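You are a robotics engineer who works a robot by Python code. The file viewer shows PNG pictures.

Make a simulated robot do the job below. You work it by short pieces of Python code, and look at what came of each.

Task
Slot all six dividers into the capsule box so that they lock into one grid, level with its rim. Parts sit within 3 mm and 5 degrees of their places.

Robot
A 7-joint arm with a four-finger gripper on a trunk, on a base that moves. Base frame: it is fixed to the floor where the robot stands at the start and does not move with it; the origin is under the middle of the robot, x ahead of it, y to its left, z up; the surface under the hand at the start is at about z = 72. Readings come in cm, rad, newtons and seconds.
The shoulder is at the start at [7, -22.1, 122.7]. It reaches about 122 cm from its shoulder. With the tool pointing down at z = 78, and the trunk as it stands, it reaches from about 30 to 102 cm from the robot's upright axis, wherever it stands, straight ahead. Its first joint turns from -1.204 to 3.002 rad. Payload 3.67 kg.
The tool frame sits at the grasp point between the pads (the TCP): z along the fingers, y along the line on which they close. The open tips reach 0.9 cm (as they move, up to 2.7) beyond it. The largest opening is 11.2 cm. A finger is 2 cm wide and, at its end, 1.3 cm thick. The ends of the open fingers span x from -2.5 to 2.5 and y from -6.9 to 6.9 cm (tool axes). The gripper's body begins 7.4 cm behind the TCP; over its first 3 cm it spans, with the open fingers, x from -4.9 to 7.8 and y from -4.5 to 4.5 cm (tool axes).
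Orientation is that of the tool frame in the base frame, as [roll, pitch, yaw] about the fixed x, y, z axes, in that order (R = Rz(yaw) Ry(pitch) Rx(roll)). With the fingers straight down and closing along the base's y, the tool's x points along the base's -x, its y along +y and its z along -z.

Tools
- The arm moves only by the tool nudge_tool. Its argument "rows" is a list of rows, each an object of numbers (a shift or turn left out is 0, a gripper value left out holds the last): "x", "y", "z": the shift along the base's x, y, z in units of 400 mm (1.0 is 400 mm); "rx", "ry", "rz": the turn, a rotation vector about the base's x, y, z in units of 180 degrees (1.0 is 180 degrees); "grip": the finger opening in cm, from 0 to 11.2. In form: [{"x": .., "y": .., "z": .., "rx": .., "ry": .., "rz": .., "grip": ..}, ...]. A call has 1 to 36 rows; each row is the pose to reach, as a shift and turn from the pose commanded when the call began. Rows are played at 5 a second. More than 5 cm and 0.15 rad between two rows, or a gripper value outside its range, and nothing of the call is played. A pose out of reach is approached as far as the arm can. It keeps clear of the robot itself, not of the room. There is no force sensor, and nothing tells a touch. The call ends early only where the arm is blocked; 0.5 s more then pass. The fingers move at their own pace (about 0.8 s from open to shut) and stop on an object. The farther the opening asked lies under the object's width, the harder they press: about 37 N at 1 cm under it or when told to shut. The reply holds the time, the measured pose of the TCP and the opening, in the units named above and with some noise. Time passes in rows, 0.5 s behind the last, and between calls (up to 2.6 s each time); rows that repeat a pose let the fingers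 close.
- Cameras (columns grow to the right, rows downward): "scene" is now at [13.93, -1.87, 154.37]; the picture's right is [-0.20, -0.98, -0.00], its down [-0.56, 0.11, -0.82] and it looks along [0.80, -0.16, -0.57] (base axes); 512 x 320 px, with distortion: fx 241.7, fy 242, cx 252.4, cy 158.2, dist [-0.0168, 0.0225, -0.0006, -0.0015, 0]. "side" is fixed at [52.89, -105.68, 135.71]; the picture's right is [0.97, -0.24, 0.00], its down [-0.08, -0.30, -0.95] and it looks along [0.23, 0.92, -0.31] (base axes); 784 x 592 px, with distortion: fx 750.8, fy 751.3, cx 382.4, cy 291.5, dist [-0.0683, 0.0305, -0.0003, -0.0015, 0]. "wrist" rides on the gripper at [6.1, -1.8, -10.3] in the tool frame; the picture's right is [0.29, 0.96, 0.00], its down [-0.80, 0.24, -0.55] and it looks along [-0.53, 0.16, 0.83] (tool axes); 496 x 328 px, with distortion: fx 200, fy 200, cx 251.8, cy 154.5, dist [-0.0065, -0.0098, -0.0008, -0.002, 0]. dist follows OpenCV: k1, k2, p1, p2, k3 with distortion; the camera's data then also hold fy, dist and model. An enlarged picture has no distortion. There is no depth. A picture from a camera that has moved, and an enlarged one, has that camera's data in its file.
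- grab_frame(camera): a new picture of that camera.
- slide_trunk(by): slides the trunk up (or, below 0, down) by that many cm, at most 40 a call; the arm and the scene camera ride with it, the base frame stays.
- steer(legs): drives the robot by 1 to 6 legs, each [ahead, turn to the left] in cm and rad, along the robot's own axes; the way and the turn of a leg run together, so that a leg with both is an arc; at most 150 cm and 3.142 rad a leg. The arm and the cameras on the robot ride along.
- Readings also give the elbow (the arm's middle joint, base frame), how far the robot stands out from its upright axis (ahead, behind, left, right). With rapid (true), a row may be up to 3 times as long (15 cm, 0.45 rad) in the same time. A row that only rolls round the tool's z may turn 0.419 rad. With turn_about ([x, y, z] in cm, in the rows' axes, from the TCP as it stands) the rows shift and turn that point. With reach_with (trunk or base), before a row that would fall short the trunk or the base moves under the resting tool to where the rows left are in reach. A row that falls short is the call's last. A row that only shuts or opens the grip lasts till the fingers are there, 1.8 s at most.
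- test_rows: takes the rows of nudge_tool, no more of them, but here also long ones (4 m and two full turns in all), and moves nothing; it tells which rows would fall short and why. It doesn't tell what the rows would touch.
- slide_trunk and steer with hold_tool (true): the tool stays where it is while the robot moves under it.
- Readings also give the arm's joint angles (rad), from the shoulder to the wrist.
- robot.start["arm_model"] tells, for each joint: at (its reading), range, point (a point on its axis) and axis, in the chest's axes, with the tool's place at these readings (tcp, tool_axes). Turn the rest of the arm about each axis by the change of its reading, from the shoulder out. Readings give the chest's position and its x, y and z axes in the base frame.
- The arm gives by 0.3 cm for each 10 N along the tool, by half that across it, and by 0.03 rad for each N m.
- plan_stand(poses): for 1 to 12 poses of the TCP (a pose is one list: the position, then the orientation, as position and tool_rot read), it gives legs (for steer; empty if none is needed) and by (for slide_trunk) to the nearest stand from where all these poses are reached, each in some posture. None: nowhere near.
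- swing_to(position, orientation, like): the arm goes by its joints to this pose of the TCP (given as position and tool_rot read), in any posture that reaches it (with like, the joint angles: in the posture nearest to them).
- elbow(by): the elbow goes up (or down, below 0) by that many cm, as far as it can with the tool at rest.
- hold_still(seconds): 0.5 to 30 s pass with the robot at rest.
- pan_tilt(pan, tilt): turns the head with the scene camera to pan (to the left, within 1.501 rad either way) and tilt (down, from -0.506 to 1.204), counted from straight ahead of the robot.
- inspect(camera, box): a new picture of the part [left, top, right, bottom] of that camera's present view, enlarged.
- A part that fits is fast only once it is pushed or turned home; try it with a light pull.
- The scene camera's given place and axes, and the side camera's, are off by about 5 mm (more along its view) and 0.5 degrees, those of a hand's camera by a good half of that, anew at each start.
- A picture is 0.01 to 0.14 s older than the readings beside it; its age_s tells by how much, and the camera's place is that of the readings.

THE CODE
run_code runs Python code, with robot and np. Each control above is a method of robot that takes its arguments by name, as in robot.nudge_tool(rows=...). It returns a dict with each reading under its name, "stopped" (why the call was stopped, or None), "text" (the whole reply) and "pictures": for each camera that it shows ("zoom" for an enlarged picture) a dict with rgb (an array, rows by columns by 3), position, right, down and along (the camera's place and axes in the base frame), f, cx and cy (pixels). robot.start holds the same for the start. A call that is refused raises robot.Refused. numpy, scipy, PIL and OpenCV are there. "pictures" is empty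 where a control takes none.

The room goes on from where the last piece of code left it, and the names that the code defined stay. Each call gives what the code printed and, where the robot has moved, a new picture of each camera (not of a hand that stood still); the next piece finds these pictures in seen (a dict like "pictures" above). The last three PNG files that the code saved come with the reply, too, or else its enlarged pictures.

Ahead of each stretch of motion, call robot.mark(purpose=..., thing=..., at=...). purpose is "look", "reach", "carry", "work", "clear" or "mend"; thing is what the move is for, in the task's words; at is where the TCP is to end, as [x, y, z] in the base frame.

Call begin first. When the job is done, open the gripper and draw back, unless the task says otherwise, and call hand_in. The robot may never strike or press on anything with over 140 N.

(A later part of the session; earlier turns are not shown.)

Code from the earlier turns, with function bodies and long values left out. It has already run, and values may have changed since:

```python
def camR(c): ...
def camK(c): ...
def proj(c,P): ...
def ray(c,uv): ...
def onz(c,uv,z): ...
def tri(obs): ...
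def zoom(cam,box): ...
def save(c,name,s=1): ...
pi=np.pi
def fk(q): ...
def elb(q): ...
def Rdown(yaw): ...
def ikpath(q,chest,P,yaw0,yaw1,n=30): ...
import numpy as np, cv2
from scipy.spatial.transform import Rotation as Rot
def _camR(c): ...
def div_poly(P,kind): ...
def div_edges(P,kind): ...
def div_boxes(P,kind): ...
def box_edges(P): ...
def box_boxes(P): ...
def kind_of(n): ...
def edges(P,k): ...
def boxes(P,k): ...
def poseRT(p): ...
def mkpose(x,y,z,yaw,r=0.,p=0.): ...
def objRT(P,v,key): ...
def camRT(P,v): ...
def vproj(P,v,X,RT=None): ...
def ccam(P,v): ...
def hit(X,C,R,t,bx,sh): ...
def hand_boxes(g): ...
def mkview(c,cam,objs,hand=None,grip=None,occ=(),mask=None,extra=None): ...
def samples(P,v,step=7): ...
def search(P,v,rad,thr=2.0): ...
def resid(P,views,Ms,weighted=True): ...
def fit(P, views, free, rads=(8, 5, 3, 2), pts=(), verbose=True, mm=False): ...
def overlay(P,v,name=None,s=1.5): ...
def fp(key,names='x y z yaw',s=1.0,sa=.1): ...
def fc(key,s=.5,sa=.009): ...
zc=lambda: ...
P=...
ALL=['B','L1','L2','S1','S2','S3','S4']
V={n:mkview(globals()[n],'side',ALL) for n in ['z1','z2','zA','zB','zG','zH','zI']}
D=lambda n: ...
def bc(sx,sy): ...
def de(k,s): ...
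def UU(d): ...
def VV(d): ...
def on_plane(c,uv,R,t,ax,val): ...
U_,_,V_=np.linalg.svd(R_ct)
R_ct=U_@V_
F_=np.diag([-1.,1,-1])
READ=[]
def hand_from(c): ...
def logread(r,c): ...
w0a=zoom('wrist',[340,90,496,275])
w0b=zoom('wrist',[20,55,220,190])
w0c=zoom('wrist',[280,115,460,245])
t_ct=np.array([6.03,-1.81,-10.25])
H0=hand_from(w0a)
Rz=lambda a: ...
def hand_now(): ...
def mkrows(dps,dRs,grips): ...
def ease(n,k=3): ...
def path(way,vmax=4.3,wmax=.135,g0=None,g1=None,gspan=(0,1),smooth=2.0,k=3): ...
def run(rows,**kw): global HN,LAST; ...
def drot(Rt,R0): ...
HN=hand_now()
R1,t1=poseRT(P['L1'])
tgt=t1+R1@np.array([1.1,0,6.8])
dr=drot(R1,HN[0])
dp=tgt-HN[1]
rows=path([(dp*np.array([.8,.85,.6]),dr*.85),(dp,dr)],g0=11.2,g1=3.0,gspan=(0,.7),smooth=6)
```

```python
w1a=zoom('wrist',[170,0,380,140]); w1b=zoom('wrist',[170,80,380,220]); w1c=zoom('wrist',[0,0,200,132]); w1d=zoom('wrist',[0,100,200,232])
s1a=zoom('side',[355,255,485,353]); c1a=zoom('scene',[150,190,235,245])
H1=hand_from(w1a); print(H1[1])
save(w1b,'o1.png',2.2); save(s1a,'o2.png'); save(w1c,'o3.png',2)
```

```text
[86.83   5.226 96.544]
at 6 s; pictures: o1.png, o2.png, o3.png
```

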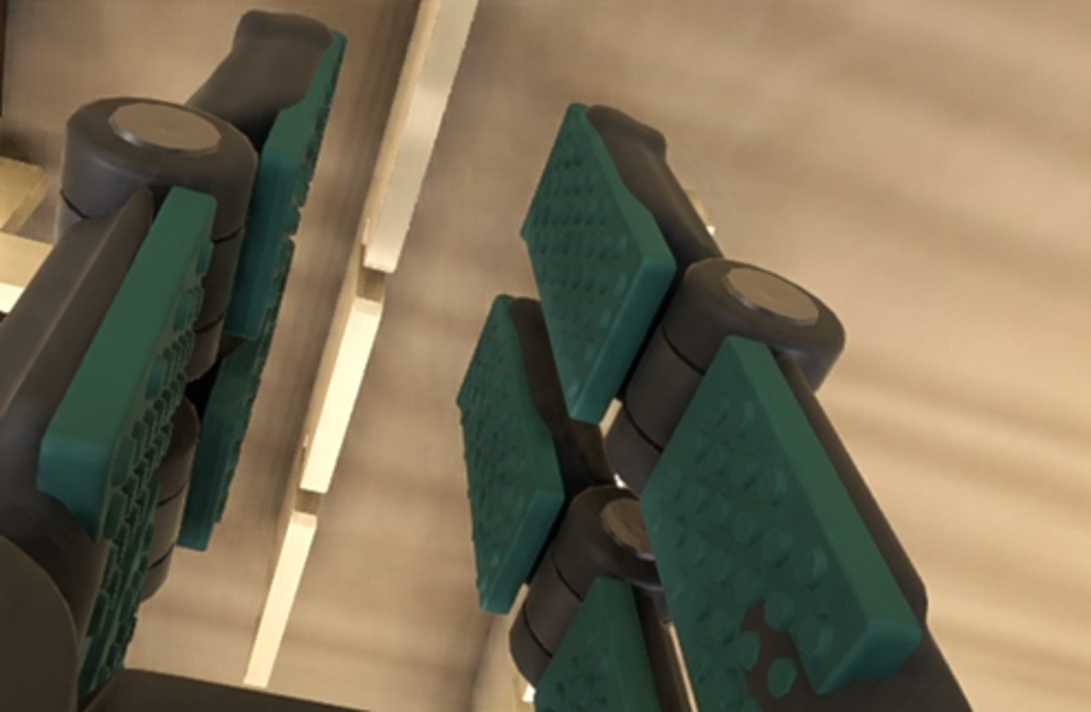

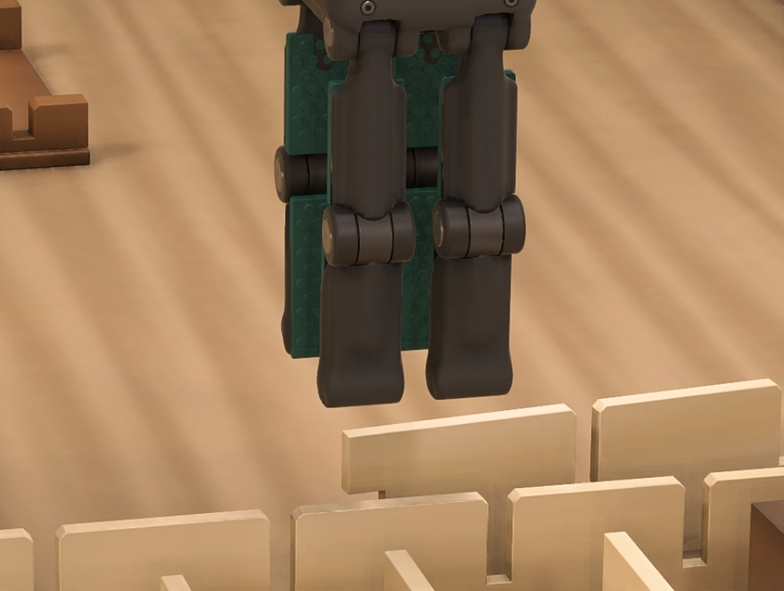

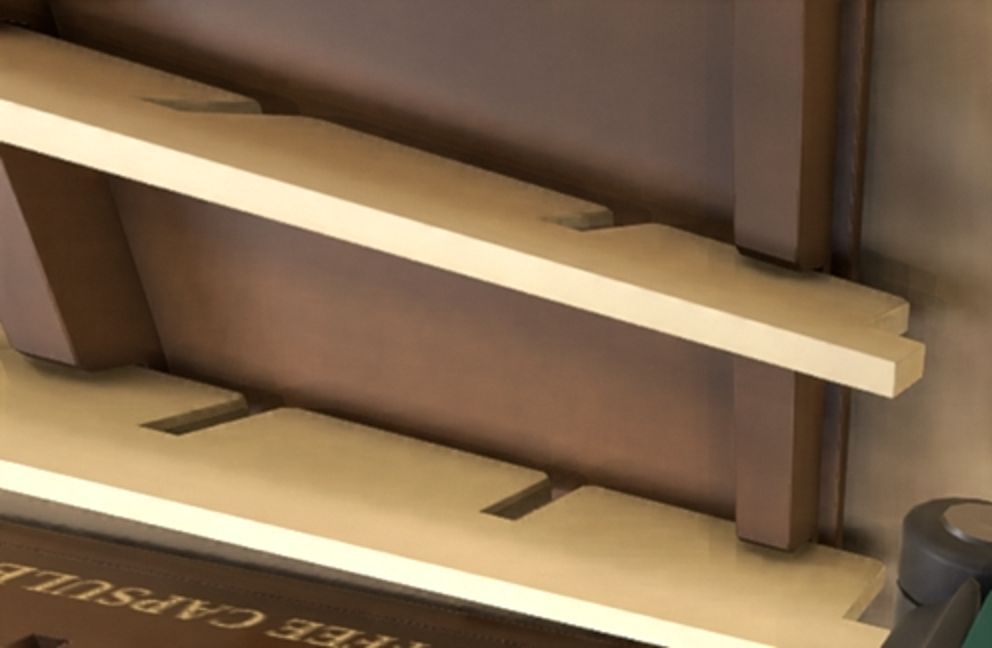

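```python
def gmask(c,dil=4):
    im=cv2.GaussianBlur(c['rgb'].astype(np.float32),(0,0),1.5); R,G,B=im[...,0],im[...,1],im[...,2]
    m=(((R-G)/(R+G+1)<0.075)&(R<125))|(G>R+5)
    m=cv2.morphologyEx(m.astype(np.uint8),cv2.MORPH_OPEN,np.ones((5,5),np.uint8))
    return cv2.dilate(m,np.ones((2*dil+1,2*dil+1),np.uint8))>0
def wview(c,objs,g): return mkview(c,'wrist',objs,hand=hand_from(c),grip=None,mask=gmask(c))
P['Fh']=mkpose(0,0,0,0); P['fin']=dict(z0=-.9,z3=-2.6,g0=5.58,g3=1.5,xo=2.46,xi=.54)
for n in ['w0a','w0b','w0c','w1a','w1b','w1c','w1d']: V[n]=wview(globals()[n],ALL,None)
V['w0b']['objs']=[]
V['s1a']=mkview(s1a,'side',ALL,hand=H1,grip=3); V['c1a']=mkview(c1a,'scene',ALL,hand=H1,grip=3)
def fpt(i,sy,k): return lambda P:[[-P['fin']['xo'],-P['fin']['xi'],P['fin']['xi'],P['fin']['xo']][i],sy*P['fin']['g'+k],P['fin']['z'+k]]
FP=[(V['w0c'],'Fh',fpt(i,1,'0'),u) for i,u in enumerate([(181,32),(143.5,93),(126,121),(95.5,173)])]
FP+=[(V['w0b'],'Fh',fpt(i,-1,'0'),u) for i,u in enumerate([(347,48),(344.5,129),(342.5,163),(341,227)])]
FP+=[(V['w1b'],'Fh',fpt(i,1,'3'),(np.array(u)+.5)/2.2-.5) for i,u in enumerate([(570,103),(521,233),(497,294),(457,400)])]
FP+=[(V['w1b'],'Fh',fpt(0,-1,'3'),np.array((347,35))/2.2),(V['s1a'],'Fh',fpt(0,1,'3'),(293,358))]
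ff=[('fin','z0',.03,-.9),('fin','z3',.2),('fin','g0',.03,5.6),('fin','g3',.05,1.5),('fin','xo',.05),('fin','xi',.05)]
fit(P,[],fc('wrist',.3,.005)+ff,rads=(0,),pts=FP)
overlay(P,V['w1a'],'o1.png',2);overlay(P,V['w1c'],'o2.png',2);overlay(P,V['w0a'],'o3.png',2)
```

```text
n/med []
pts [ 0.1  1.  -0.3  1.8  0.   1.9  0.4 -1.   0.6  1.1 -0.2  0.1  0.3  1.8 -0.8 -0.8 -0.  -1.4 -0.5 -1.1  0.  -1.5 -0.1 -1.7  0.3 -1.1 -2.6 -5.4]
wrist x=0.2177(0.067) y=0.1135(0.063) z=0.0564(0.070) a=-0.0048(0.004) b=-0.0015(0.004) c=-0.0022(0.002)
fin z0=-0.9397(0.028) z3=-2.8807(0.044) g0=5.5940(0.027) g3=1.5057(0.021) xo=2.4660(0.018) xi=0.5025(0.017)
at 6 s; pictures: o1.png, o2.png, o3.png
```

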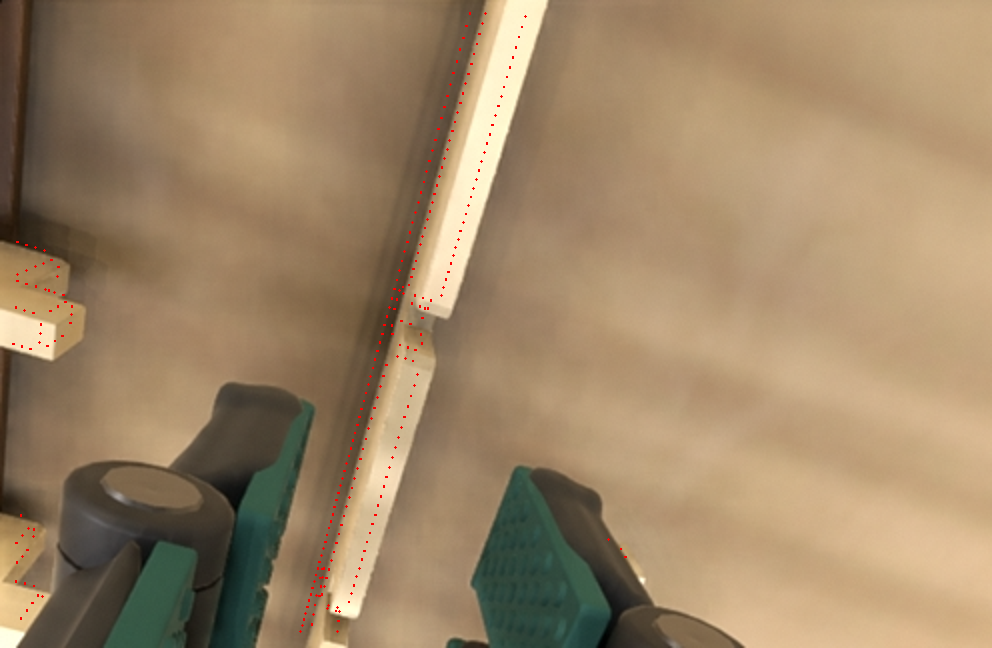

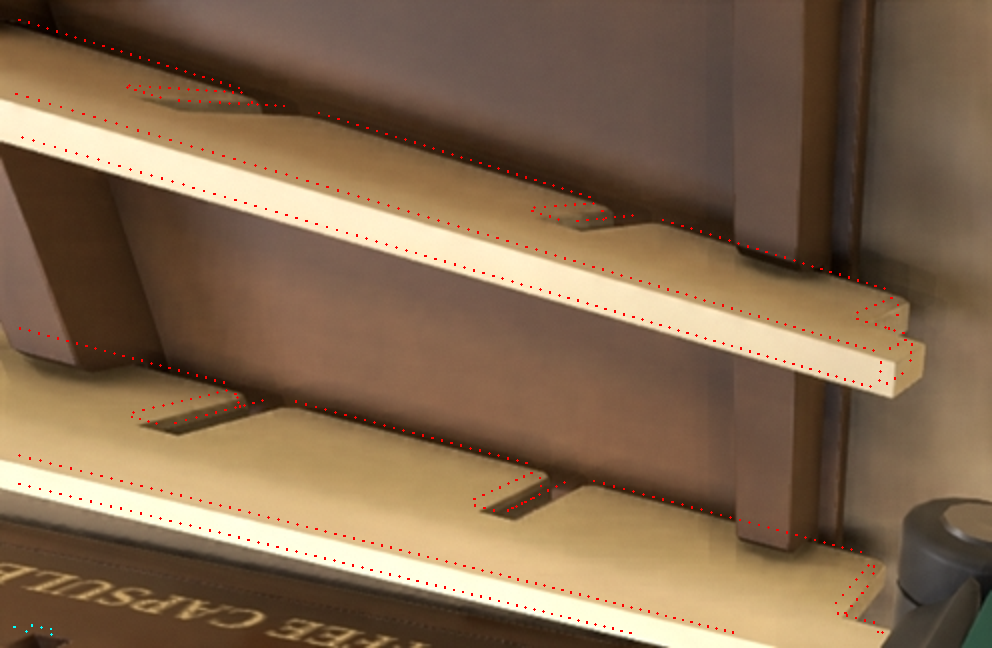

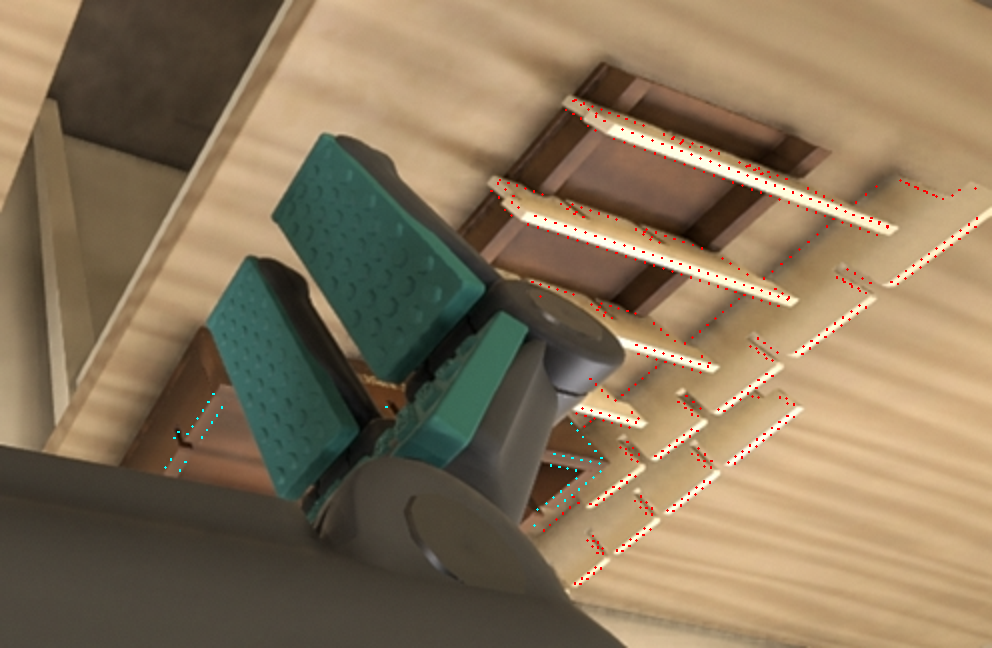

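```python
for k in ALL: P[k]['y']+=.22; P[k]['x']+=.1
for cam in ('side','scene'):
    d=V['z1' if cam=='side' else 'z3']['R']@np.array([.1,.22,0])
    for n,a in zip('xyz',d): P[cam][n]+=a
DIM=[('dim',n,.1) for n in P['dim'] if n not in('p',)]
free=fc('side')+fc('scene')+fc('wrist',.3,.005)+ff+[f for k in ALL for f in fp(k)]+DIM
import time; t0=time.time()
fit(P,list(V.values()),free,rads=(6,4,3,2,2),pts=FP); print(time.time()-t0)
overlay(P,V['w1a'],'o1.png',2);overlay(P,V['w1c'],'o2.png',2);overlay(P,V['w1d'],'o3.png',2)
```

```text
n/med [(1286, 0.14), (917, 0.16), (960, 0.17), (1206, 0.17), (454, 0.26), (580, 0.21), (840, 0.14), (569, 0.11), (719, 0.12), (574, 0.13), (562, 0.15), (600, 0.08), (380, 0.3), (0, None), (387, 0.21), (203, 0.13), (191, 0.21), (453, 0.08), (317, 0.32), (554, 0.27), (239, 0.19)]
pts [ 0.1  0.  -0.   0.3  0.1  0.3  0.2 -0.6  0.1  0.6 -0.   0.3  0.2  0.8 -0.1 -0.  -0.  -0.4 -0.1 -0.2  0.  -0.4  0.  -0.4  0.1 -0.2 -0.6 -0.3]
side x=-0.0365(0.113) y=0.0185(0.101) z=-0.1411(0.124) a=-0.0041(0.000) b=0.0018(0.001) c=-0.0003(0.000)
scene x=-0.5602(0.119) y=-0.0391(0.132) z=0.0766(0.107) a=-0.0049(0.001) b=-0.0022(0.001) c=-0.0016(0.001)
wrist x=0.2046(0.037) y=0.0914(0.047) z=-0.0065(0.090) a=-0.0013(0.001) b=-0.0017(0.000) c=-0.0058(0.001)
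fin z0=-0.9032(0.030) z3=-2.8008(0.110) g0=5.6020(0.028) g3=1.5025(0.041) xo=2.4708(0.037) xi=0.5010(0.038)
B x=106.1284(0.056) y=-16.3194(0.046) z=91.1261(0.090) yaw=0.0146(0.001)
L1 x=85.7366(0.053) y=5.3460(0.038) z=89.7846(0.090) yaw=-0.0333(0.001)
L2 x=103.1595(0.059) y=12.0905(0.051) z=89.7779(0.091) yaw=0.0837(0.002)
S1 x=72.8435(0.052) y=-10.8286(0.062) z=90.8870(0.092) yaw=-1.6040(0.001)
S2 x=78.7305(0.053) y=-11.4712(0.064) z=90.8939(0.092) yaw=1.5375(0.001)
S3 x=84.8368(0.051) y=-11.1998(0.047) z=90.8756(0.089) yaw=-1.6041(0.001)
S4 x=90.8276(0.052) y=-11.4222(0.046) z=90.8888(0.090) yaw=1.5375(0.001)
dim A=10.6809(0.012) B=16.1779(0.020) w=1.1789(0.008) H=5.9000(0.100) Hi=4.9600(0.012) nw=0.7167(0.012) nc=0.1933(0.009) nd=1.8751(0.014) LL=16.0554(0.023) LS=10.5595(0.023) bL=14.9105(0.024) bS=9.4158(0.021) h=4.9082(0.010) th=1.7478(0.016) sw=0.7174(0.012) ch=0.1657(0.027) cb=0.1616(0.028) sdL=2.5578(0.019) sdS=2.3612(0.033) t=0.5879(0.004) u0=-3.9880(0.011) u1=2.2113(0.011) v0=-8.5945(0.016) v1=-1.9943(0.014) v2=4.2000(0.015) v3=9.8985(0.018)
36.06094264984131
at 6 s; pictures: o1.png, o2.png, o3.png
```

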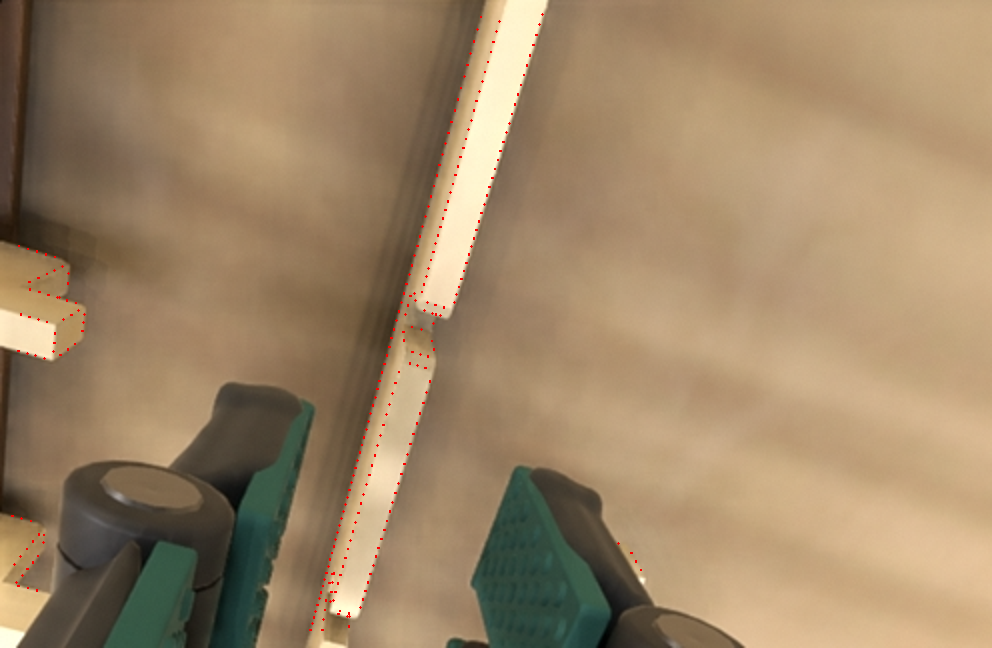

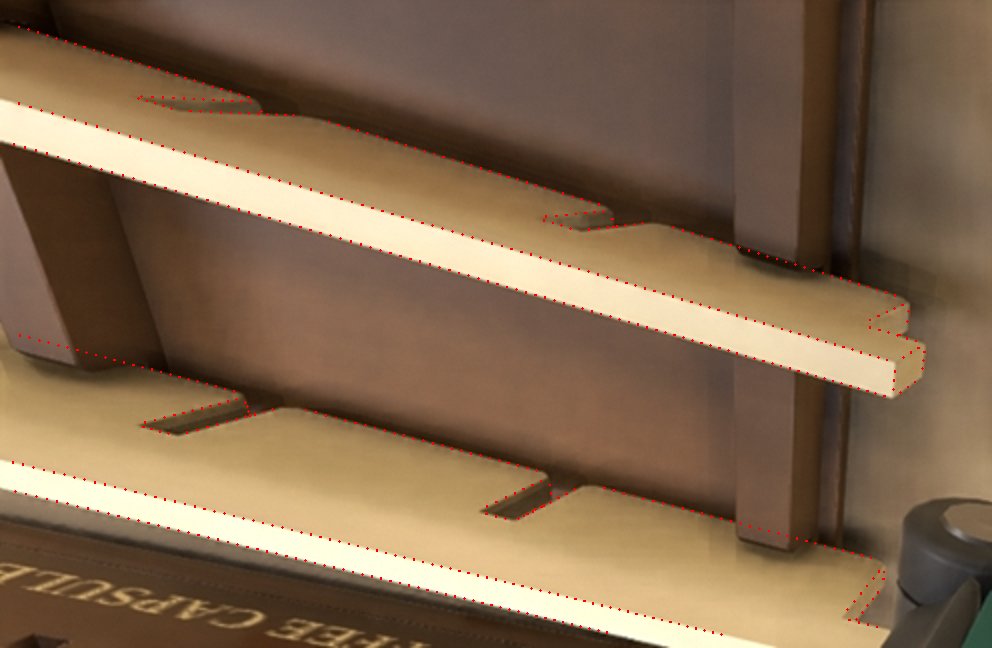

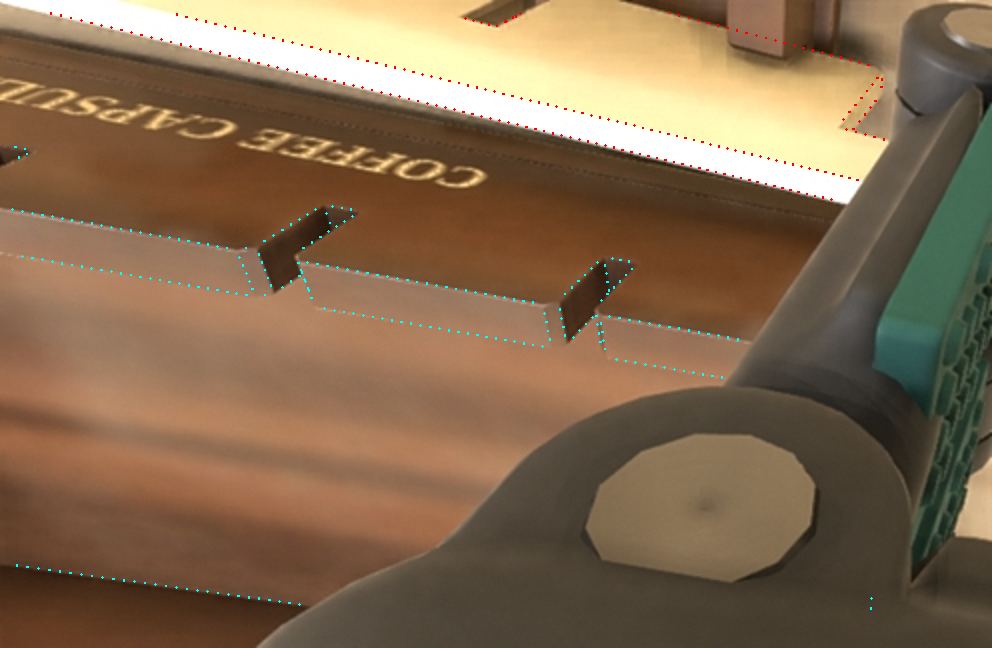

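```python
CMD=[Rot.from_rotvec(dr).as_matrix()@H0[0], H0[1]+dp]   # rough book-keeping of the commanded pose
_run=run
def run(rows,**kw):
    r=_run(rows,**kw); e=rows[-1]
    if r['stopped'] is None:
        CMD[1]=CMD[1]+40*np.array([e.get(k,0) for k in 'xyz']); CMD[0]=Rot.from_rotvec(pi*np.array([e.get(k,0) for k in ('rx','ry','rz')])).as_matrix()@CMD[0]
    print('  hand-cmd',HN[1]-CMD[1],drot(HN[0],CMD[0]).round(4).tolist())
    return r
R1,t1=poseRT(P['L1']); tgt=t1+R1@np.array([1.1,0,0.75])
robot.mark(purpose='reach',thing='first long divider',at=tgt.tolist())
r=run(path([(tgt-HN[1],drot(R1,HN[0]))],vmax=2.0,k=2))
err=(HN[1]-tgt)@R1; print('err',err,drot(HN[0],R1))
if abs(err[1])<.15:
    r=run([dict(grip=0.0)])
```

```text
rows 5 stopped None t 7.7 read [86.71, 5.26, 90.42] w 2.97 q [2.361, -0.283, 0.356, 1.936, -0.15, -0.387, 0.616]
  hand [86.84   5.184 90.515] [0.0036, -0.0046, -0.03] chest [23.98, -0.02, 122.71]
  hand-cmd [0.046 0.048 0.051] [-0.0033, -0.0054, -0.0012]
err [ 0.008 -0.126 -0.02 ] [ 0.003 -0.005  0.003]
rows 1 stopped None t 8.2 read [86.58, 5.28, 90.39] w 0.61 q [2.363, -0.284, 0.356, 1.937, -0.15, -0.386, 0.616]
  hand [86.733  5.172 90.422] [0.0039, -0.004, -0.0293] chest [23.98, -0.02, 122.71]
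  hand-cmd [-0.061  0.036 -0.042] [-0.0029, -0.0049, -0.0004]
at 8 s; pictures: scene, wrist, side
```

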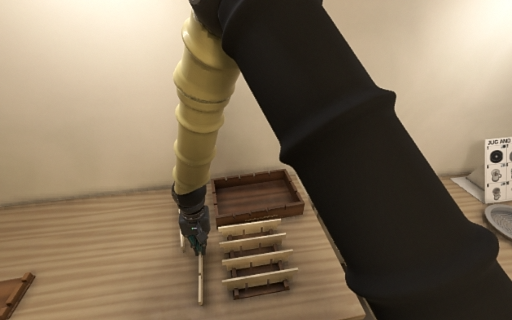

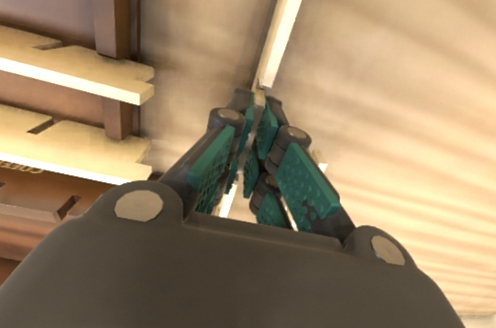

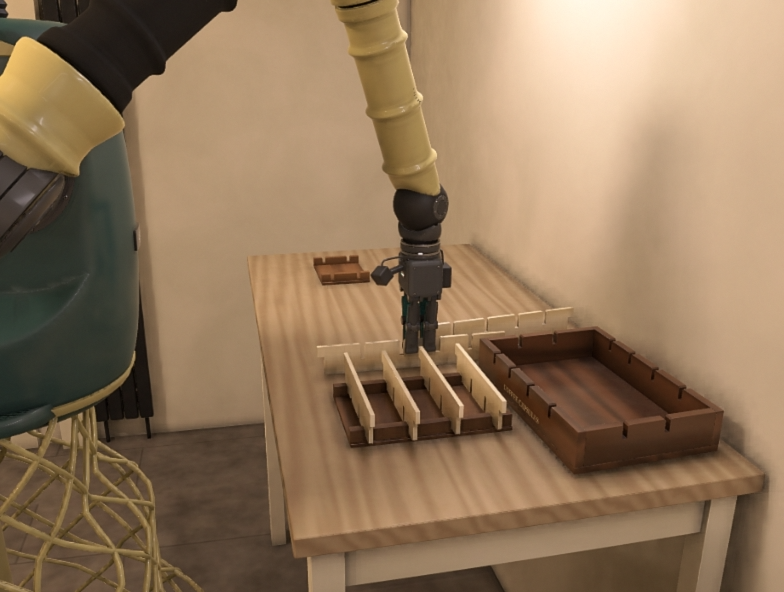

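```python
def to_hand(key,H):
    R,t=poseRT(P[key]); e=Rot.from_matrix(H[0].T@R).as_euler('xyz'); p=(t-H[1])@H[0]; return mkpose(p[0],p[1],p[2],e[2],e[0],e[1])
def seat(kind,i,dz=0.):
    Rb,tb=poseRT(P['B']); d=P['dim']; z=-(d['Hi']-d['h'])+dz
    if kind=='L': return Rb@Rz(pi/2),tb+Rb@np.array([UU(d)[i],0,z])
    return Rb,tb+Rb@np.array([0,VV(d)[i],z])
def hand_for(hkey,Rt,tt):
    R,t=poseRT(P[hkey]); Rh=Rt@R.T; return Rh,tt-Rh@t
P['L1h']=to_hand('L1',HN); P['L1h'].update(y=0.,yaw=0.,r=0.); print(P['L1h'])
Rh,th=hand_for('L1h',*seat('L',1,6.0)); dp=th-CMD[1]; dr=drot(Rh,CMD[0]); print(th,dp,dr)
rows=path([([0,0,9.5],0),(np.r_[dp[:2]*.92,10.0],dr*.95),(dp,dr)],vmax=3.5,wmax=.13,smooth=2.0)
print(robot.test_rows(rows=rows)['text']); print(np.array([[r_[k] for k in ('x','y','z','rz')] for r_ in rows])*[40,40,40,180])
```

```text
{'x': np.float64(-1.003637834291266), 'y': 0.0, 'z': np.float64(-0.6335925257808462), 'r': 0.0, 'p': np.float64(0.00403165905729308), 'yaw': 0.0}
[108.325 -15.286  97.712] [ 21.531 -20.422   7.248] [-0.001 -0.009  1.614]
every row is in reach
[[  0.      0.      0.676   0.   ]
 [  0.      0.      2.479   0.   ]
 [  0.      0.      5.409   0.   ]
 [  0.098  -0.093   8.588   0.433]
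 [  1.281  -1.215   9.532   5.68 ]
 [  2.902  -2.753   9.573  12.874]
 [  4.524  -4.291   9.614  20.068]
 [  6.146  -5.829   9.655  27.261]
 [  7.768  -7.367   9.696  34.455]
 [  9.389  -8.905   9.737  41.648]
 [ 11.011 -10.444   9.778  48.842]
 [ 12.633 -11.982   9.819  56.036]
 [ 14.254 -13.52    9.86   63.229]
 [ 15.876 -15.058   9.901  70.423]
 [ 17.498 -16.596   9.942  77.617]
 [ 19.12  -18.134   9.954  84.778]
 [ 20.463 -19.408   8.919  89.584]
 [ 21.264 -20.168   7.674  91.774]
 [ 21.531 -20.422   7.248  92.49 ]]
at 8 s; pictures: scene, wrist, side
```

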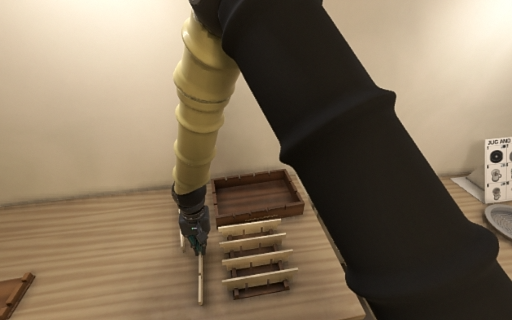

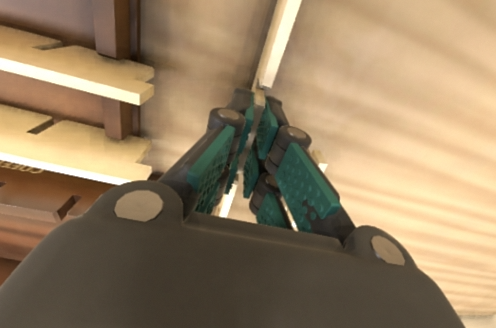

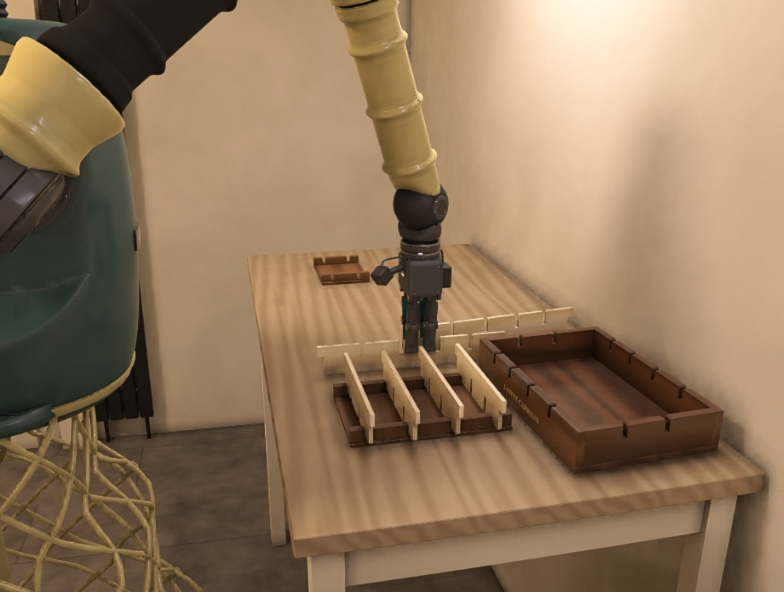

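```python
robot.mark(purpose='carry',thing='first long divider',at=(th-[0,0,6]).tolist())
r=run(rows)
def autobox(cam_c,X,margin=8,minw=None):
    uv=proj(cam_c,X); H,W=cam_c['rgb'].shape[:2]; a=uv.min(0)-margin; b=uv.max(0)+margin; c=(a+b)/2
    w=max(b[0]-a[0],(b[1]-a[1])*W/H,W/6); h=w*H/W
    c=np.clip(c,[w/2,h/2],[W-w/2,H-h/2]); return [max(0,c[0]-w/2),max(0,c[1]-h/2),min(W,c[0]+w/2),min(H,c[1]+h/2)]
s2a=zoom('side',[600,345,730,443]); s2b=zoom('side',[505,280,635,378])
w2a=zoom('wrist',[170,0,380,140]); w2b=zoom('wrist',[150,100,350,232]); w2c=zoom('wrist',[0,20,240,180]); w2d=zoom('wrist',[290,60,496,250])
c2a=zoom('scene',[205,150,310,225])
H2=HN
save(s2a,'o1.png');save(s2b,'o2.png');save(c2a,'o3.png')
```

```text
rows 19 stopped None t 13.1 read [108.26, -15.03, 97.65] w 0.61 q [2.147, 0.305, 0.525, 1.517, -0.785, -0.906, -0.965]
  hand [108.313 -15.156  97.752] [0.0021, -0.0079, 1.5849] chest [24.03, -0.06, 122.63]
  hand-cmd [-0.012  0.13   0.04 ] [0.0038, 0.0022, -0.0006]
at 13 s; pictures: scene, wrist, side, o1.png, o2.png, o3.png
```

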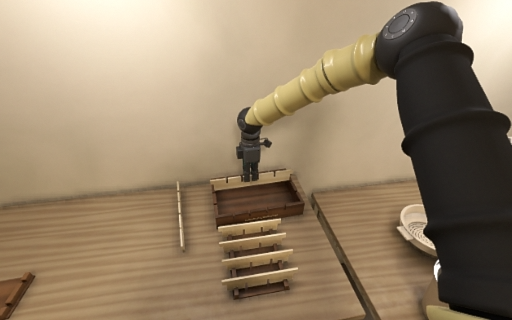

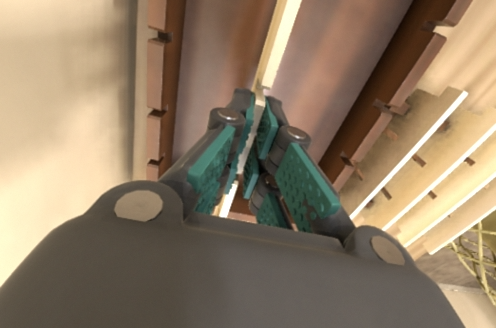

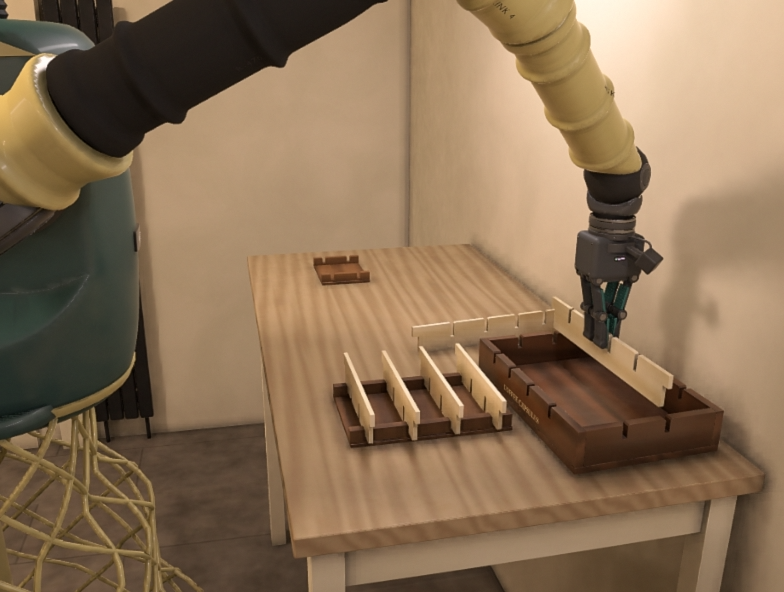

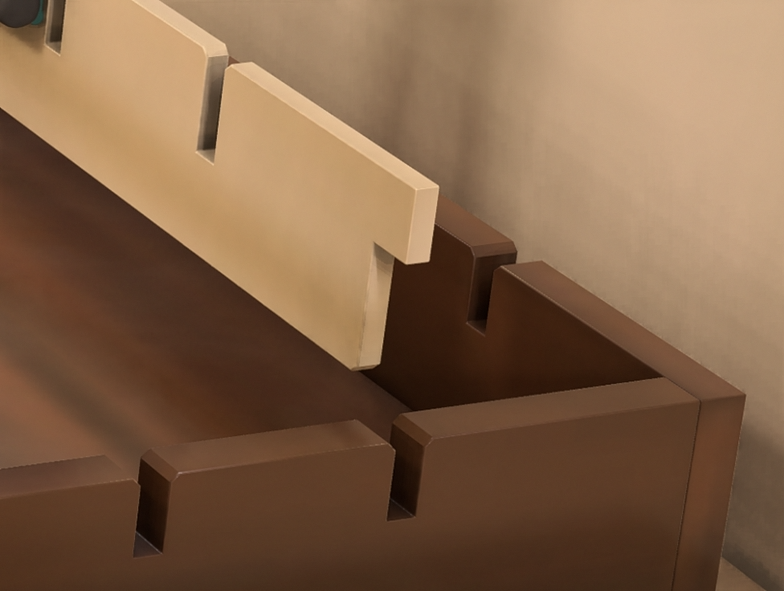

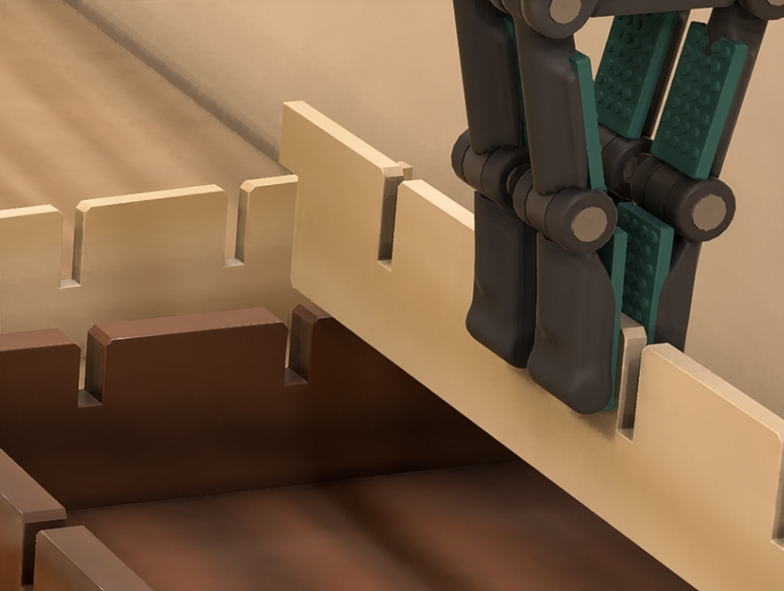

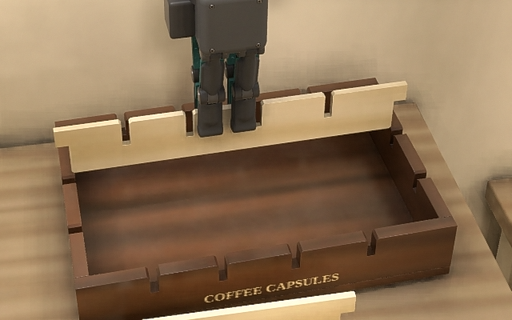

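```python
OB=['B','L1h','L2','S1','S2','S3','S4']
for n in ['w2a','w2b','w2c','w2d']: V[n]=wview(globals()[n],OB,None)
for n in ['s2a','s2b']: V[n]=mkview(globals()[n],'side',OB,hand=H2,grip=.6)
V['c2a']=mkview(c2a,'scene',OB,hand=H2,grip=.6)
NV=[V[n] for n in ['w2a','w2b','w2c','w2d','s2a','s2b','c2a']]
fit(P,NV,fp('L1h','x y z r p yaw',.3,.03),rads=(8,5,3,2))
def report(hkey,kind,i,H):
    R,t=poseRT(P[hkey]); R=H[0]@R; t=H[1]+H[0]@t; Rs,ts=seat(kind,i); d=P['dim']; L=d['LL' if kind=='L' else 'LS']; b=d['bL' if kind=='L' else 'bS']
    X=np.array([[-L,0,-d['th']],[L,0,-d['th']],[-b,0,-d['h']],[b,0,-d['h']]])
    E=((X@R.T+t)-(X@Rs.T+ts))@Rs
    print('off (along, across, up): tabs',E[0],E[1],'feet',E[2],E[3],'rot',Rot.from_matrix(Rs.T@R).as_rotvec().round(4).tolist()); return E
report('L1h','L',1,H2)
free=fc('side')+fc('scene')+fc('wrist',.3,.005)+ff+[f for k in ALL for f in fp(k)]+DIM+fp('L1h','x y z r p yaw',.3,.03)
fit(P,list(V.values()),free,rads=(3,2,2),pts=FP)
report('L1h','L',1,H2)
overlay(P,V['s2a'],'o1.png');overlay(P,V['s2b'],'o2.png');overlay(P,V['w2c'],'o3.png',2)
```

```text
n/med [(225, 0.46), (185, 0.65), (145, 1.74), (572, 0.72), (701, 0.31), (680, 0.29), (464, 0.17)]
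L1h x=-0.8231(0.014) y=0.0170(0.007) z=-0.7839(0.008) r=-0.0016(0.003) p=0.0036(0.001) yaw=-0.0025(0.001)
off (along, across, up): tabs [0.323 0.08  5.819] [ 0.322 -0.019  5.956] feet [0.336 0.078 5.823] [ 0.336 -0.014  5.951] rot [0.0005, -0.0043, -0.0031]
n/med [(1285, 0.13), (912, 0.17), (965, 0.19), (1207, 0.18), (454, 0.29), (582, 0.26), (838, 0.16), (570, 0.12), (720, 0.13), (576, 0.15), (562, 0.15), (598, 0.07), (380, 0.33), (0, None), (392, 0.25), (204, 0.12), (190, 0.18), (452, 0.22), (314, 0.4), (558, 0.27), (238, 0.21), (231, 0.27), (205, 0.37), (197, 0.31), (582, 0.27), (702, 0.27), (680, 0.28), (466, 0.18)]
pts [ 0.6 -0.   0.4  0.2  0.5  0.2  0.6 -0.7  0.2  0.3  0.1  0.   0.3  0.5  0.  -0.3  0.3 -0.5  0.1 -0.3  0.3 -0.4  0.2 -0.4  0.4 -0.3 -1.  -0.6]
side x=-0.0288(0.089) y=-0.0257(0.081) z=-0.2534(0.106) a=-0.0038(0.000) b=0.0015(0.001) c=-0.0002(0.000)
scene x=-0.5355(0.104) y=-0.0677(0.120) z=0.0699(0.094) a=-0.0051(0.001) b=-0.0021(0.001) c=-0.0015(0.001)
wrist x=0.1821(0.019) y=0.0879(0.042) z=0.0499(0.065) a=-0.0001(0.001) b=-0.0014(0.000) c=-0.0050(0.001)
fin z0=-0.9022(0.029) z3=-2.7647(0.109) g0=5.5951(0.026) g3=1.4927(0.040) xo=2.4612(0.035) xi=0.4985(0.038)
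B x=106.2017(0.014) y=-16.3455(0.020) z=91.1312(0.072) yaw=0.0145(0.001)
L1 x=85.7840(0.022) y=5.3225(0.015) z=89.7914(0.073) yaw=-0.0330(0.001)
L2 x=103.2277(0.024) y=12.0750(0.035) z=89.7804(0.074) yaw=0.0835(0.001)
S1 x=72.8724(0.028) y=-10.8702(0.042) z=90.9084(0.074) yaw=-1.6042(0.001)
S2 x=78.7668(0.025) y=-11.5058(0.034) z=90.9078(0.073) yaw=1.5374(0.001)
S3 x=84.8829(0.021) y=-11.2205(0.025) z=90.8845(0.073) yaw=-1.6042(0.001)
S4 x=90.8787(0.019) y=-11.4420(0.022) z=90.8936(0.073) yaw=1.5376(0.001)
dim A=10.6959(0.010) B=16.1852(0.016) w=1.1762(0.006) H=5.9000(0.100) Hi=4.9687(0.010) nw=0.7181(0.009) nc=0.1934(0.007) nd=1.8826(0.011) LL=16.0716(0.020) LS=10.5675(0.020) bL=14.9234(0.020) bS=9.4211(0.018) h=4.9151(0.008) th=1.7500(0.014) sw=0.7203(0.010) ch=0.1815(0.016) cb=0.1595(0.024) sdL=2.5611(0.016) sdS=2.3650(0.031) t=0.5873(0.004) u0=-3.9905(0.009) u1=2.2175(0.009) v0=-8.6041(0.013) v1=-1.9993(0.012) v2=4.2049(0.013) v3=9.9086(0.015)
L1h x=-0.8970(0.026) y=-0.0163(0.015) z=-0.7429(0.073) r=-0.0029(0.003) p=0.0041(0.001) yaw=-0.0029(0.001)
off (along, across, up): tabs [0.275 0.128 5.862] [0.274 0.019 5.986] feet [0.287 0.122 5.867] [0.287 0.021 5.982] rot [-0.0008, -0.0038, -0.0034]
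at 13 s; pictures: o1.png, o2.png, o3.png
```

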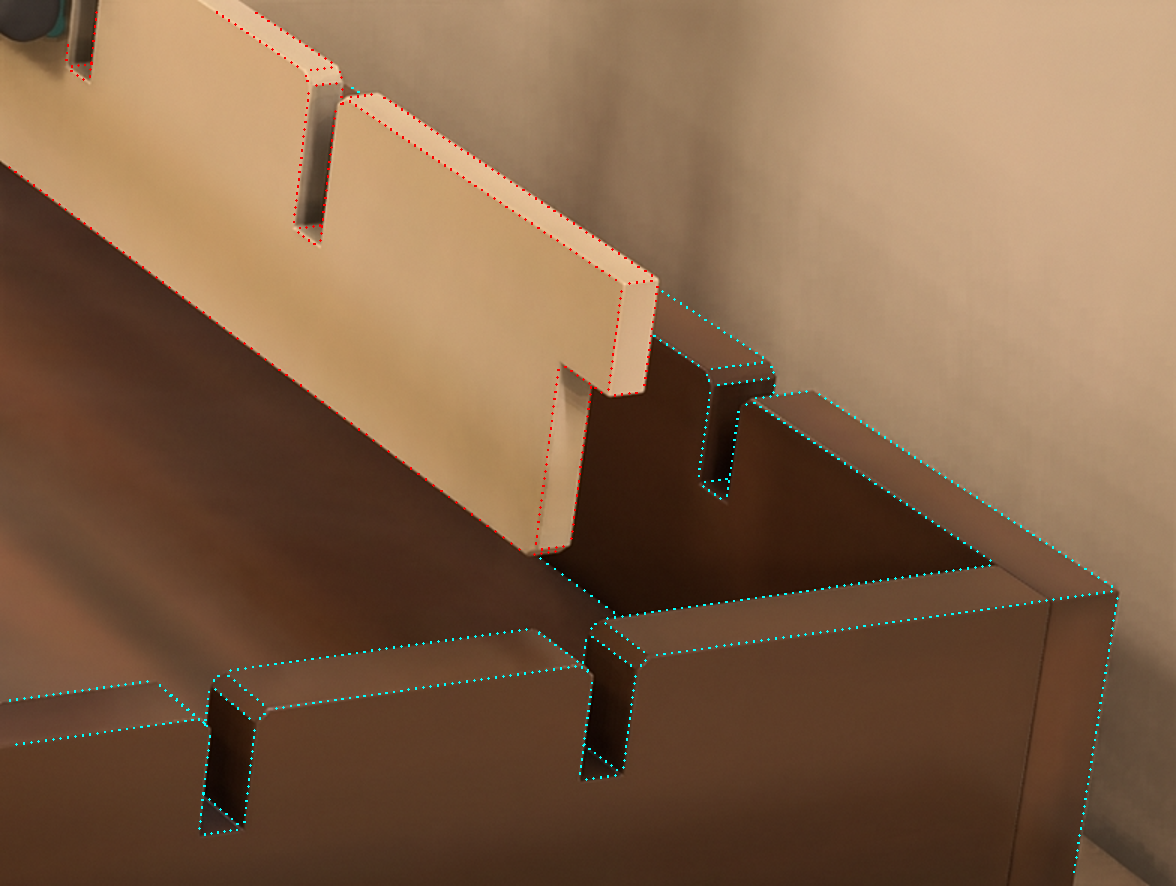

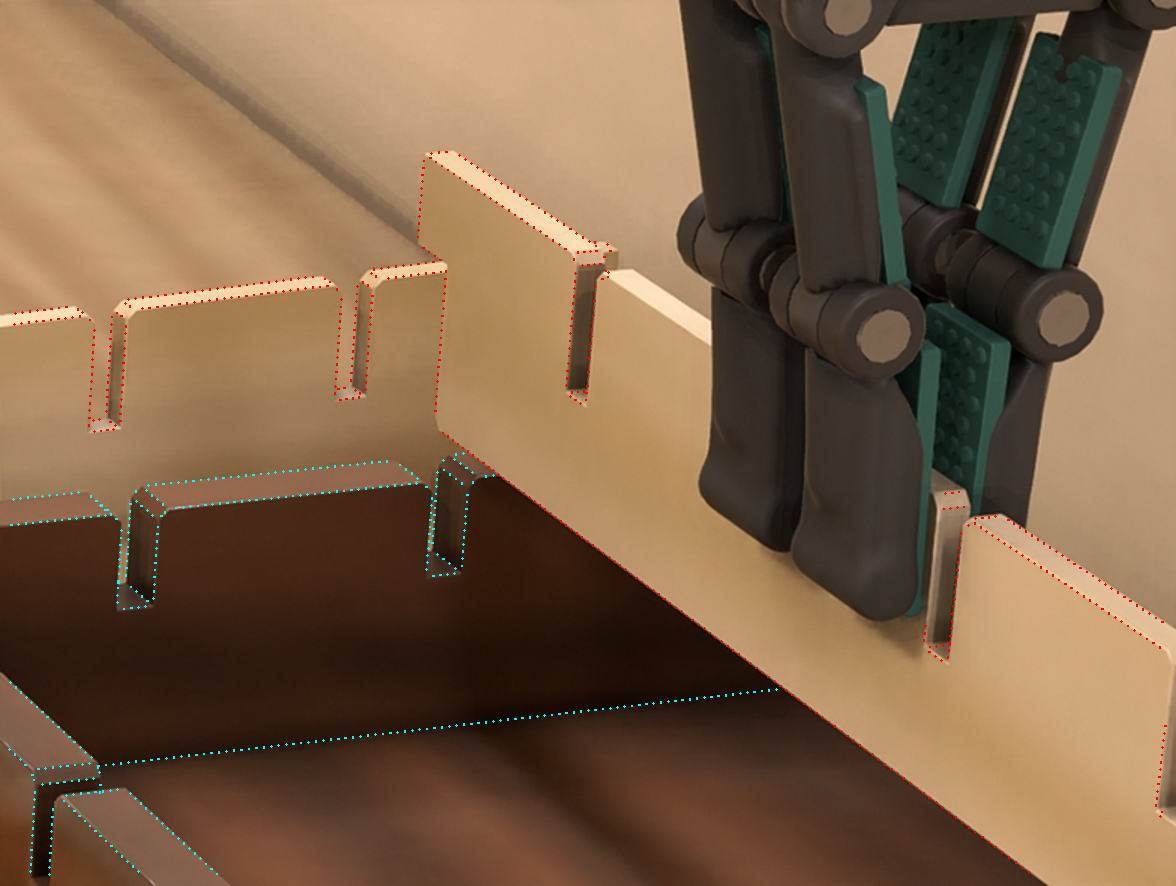

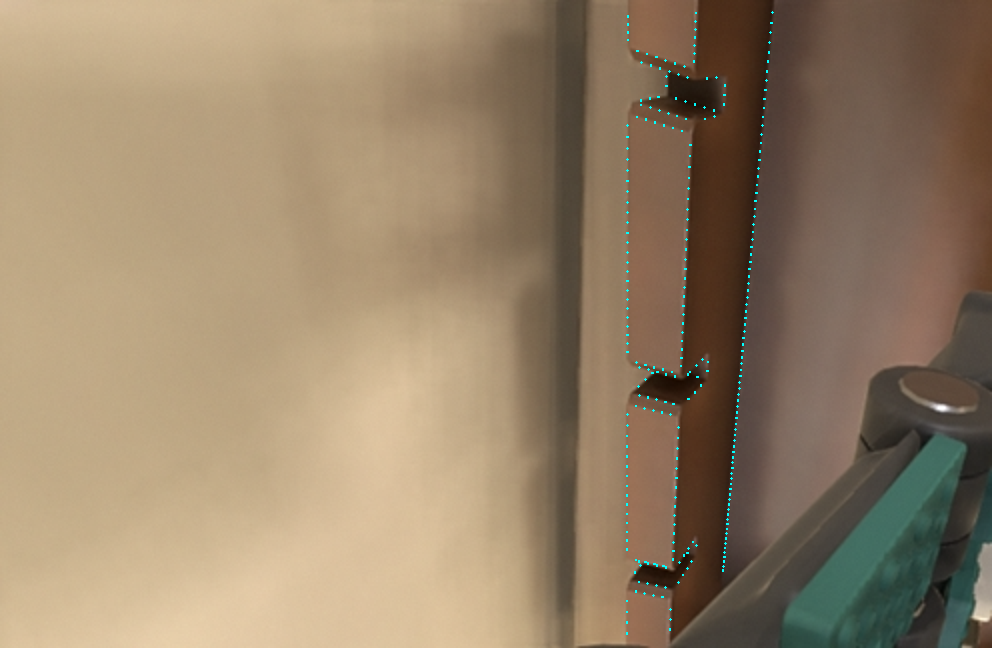

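```python
def delta_to(hkey,kind,i,dz):
    Rh,th=hand_for(hkey,*seat(kind,i,dz)); return th-HN[1],drot(Rh,HN[0])
def descend(dp,dr,zs):
    # the sideways part is done in the first row; zs: the fractions of the way down
    return mkrows([[dp[0],dp[1],dp[2]*f] for f in zs],[dr]*len(zs),[None]*len(zs))
dp,dr=delta_to('L1h','L',1,2.4); print(dp,dr)
r=run(descend(dp,dr,[.06,.2,.42,.66,.88,1]))
report('L1h','L',1,HN)
def look(objs,g=.6,side=(),wrist=(),scene=(),tag='x'):
    vs=[]; P['ex']=zc()
    for b in wrist:
        v=wview(zoom('wrist',b),objs,None); v['extra']='ex'; vs.append(v)
    H=vs[0]['hand'] if vs else HN
    for b in side: vs.append(mkview(zoom('side',b),'side',objs,hand=H,grip=g))
    for b in scene: vs.append(mkview(zoom('scene',b),'scene',objs,hand=H,grip=g))
    return vs
WB=[[170,0,380,140],[150,100,350,232],[0,20,240,180],[290,60,496,250]]
vs=look(OB,side=[[600,365,730,463],[505,290,635,388]],wrist=WB,scene=[[205,155,310,230]])
fit(P,vs,fp('L1h','x y z r p yaw',.3,.03)+fp('B','x y yaw',.2,.01)+fc('ex',.07,.002),rads=(5,3,2))
report('L1h','L',1,HN)
overlay(P,vs[4],'o1.png');overlay(P,vs[5],'o2.png')
```

```text
[ 0.076 -0.264 -3.528] [-0.004  0.001  0.003]
rows 6 stopped None t 14.7 read [108.43, -15.47, 94.34] w 0.61 q [2.107, 0.297, 0.51, 1.508, -0.796, -0.866, -0.965]
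  hand [108.479 -15.48   94.348] [0.0018, -0.0074, 1.5845] chest [24.06, -0.08, 122.63]
  hand-cmd [0.077 0.07  0.164] [0.0072, 0.0011, -0.0044]
off (along, across, up): tabs [-0.053 -0.027  2.467] [-0.054 -0.149  2.575] feet [-0.043 -0.035  2.471] [-0.043 -0.148  2.571] rot [-0.0011, -0.0033, -0.0038]
n/med [(165, 0.15), (118, 0.2), (206, 0.21), (498, 0.3), (741, 0.37), (762, 0.33), (547, 0.16)]
L1h x=-0.8946(0.018) y=-0.0032(0.013) z=-0.7108(0.011) r=-0.0025(0.003) p=0.0034(0.001) yaw=-0.0024(0.001)
B x=106.1975(0.006) y=-16.3465(0.007) yaw=0.0143(0.000)
ex x=0.0060(0.024) y=0.0169(0.021) z=-0.0079(0.015) a=-0.0006(0.001) b=-0.0007(0.001) c=-0.0000(0.001)
off (along, across, up): tabs [-0.048 -0.03   2.488] [-0.049 -0.127  2.618] feet [-0.036 -0.036  2.493] [-0.036 -0.126  2.613] rot [-0.0008, -0.004, -0.003]
at 15 s; pictures: scene, wrist, side, o1.png, o2.png
```

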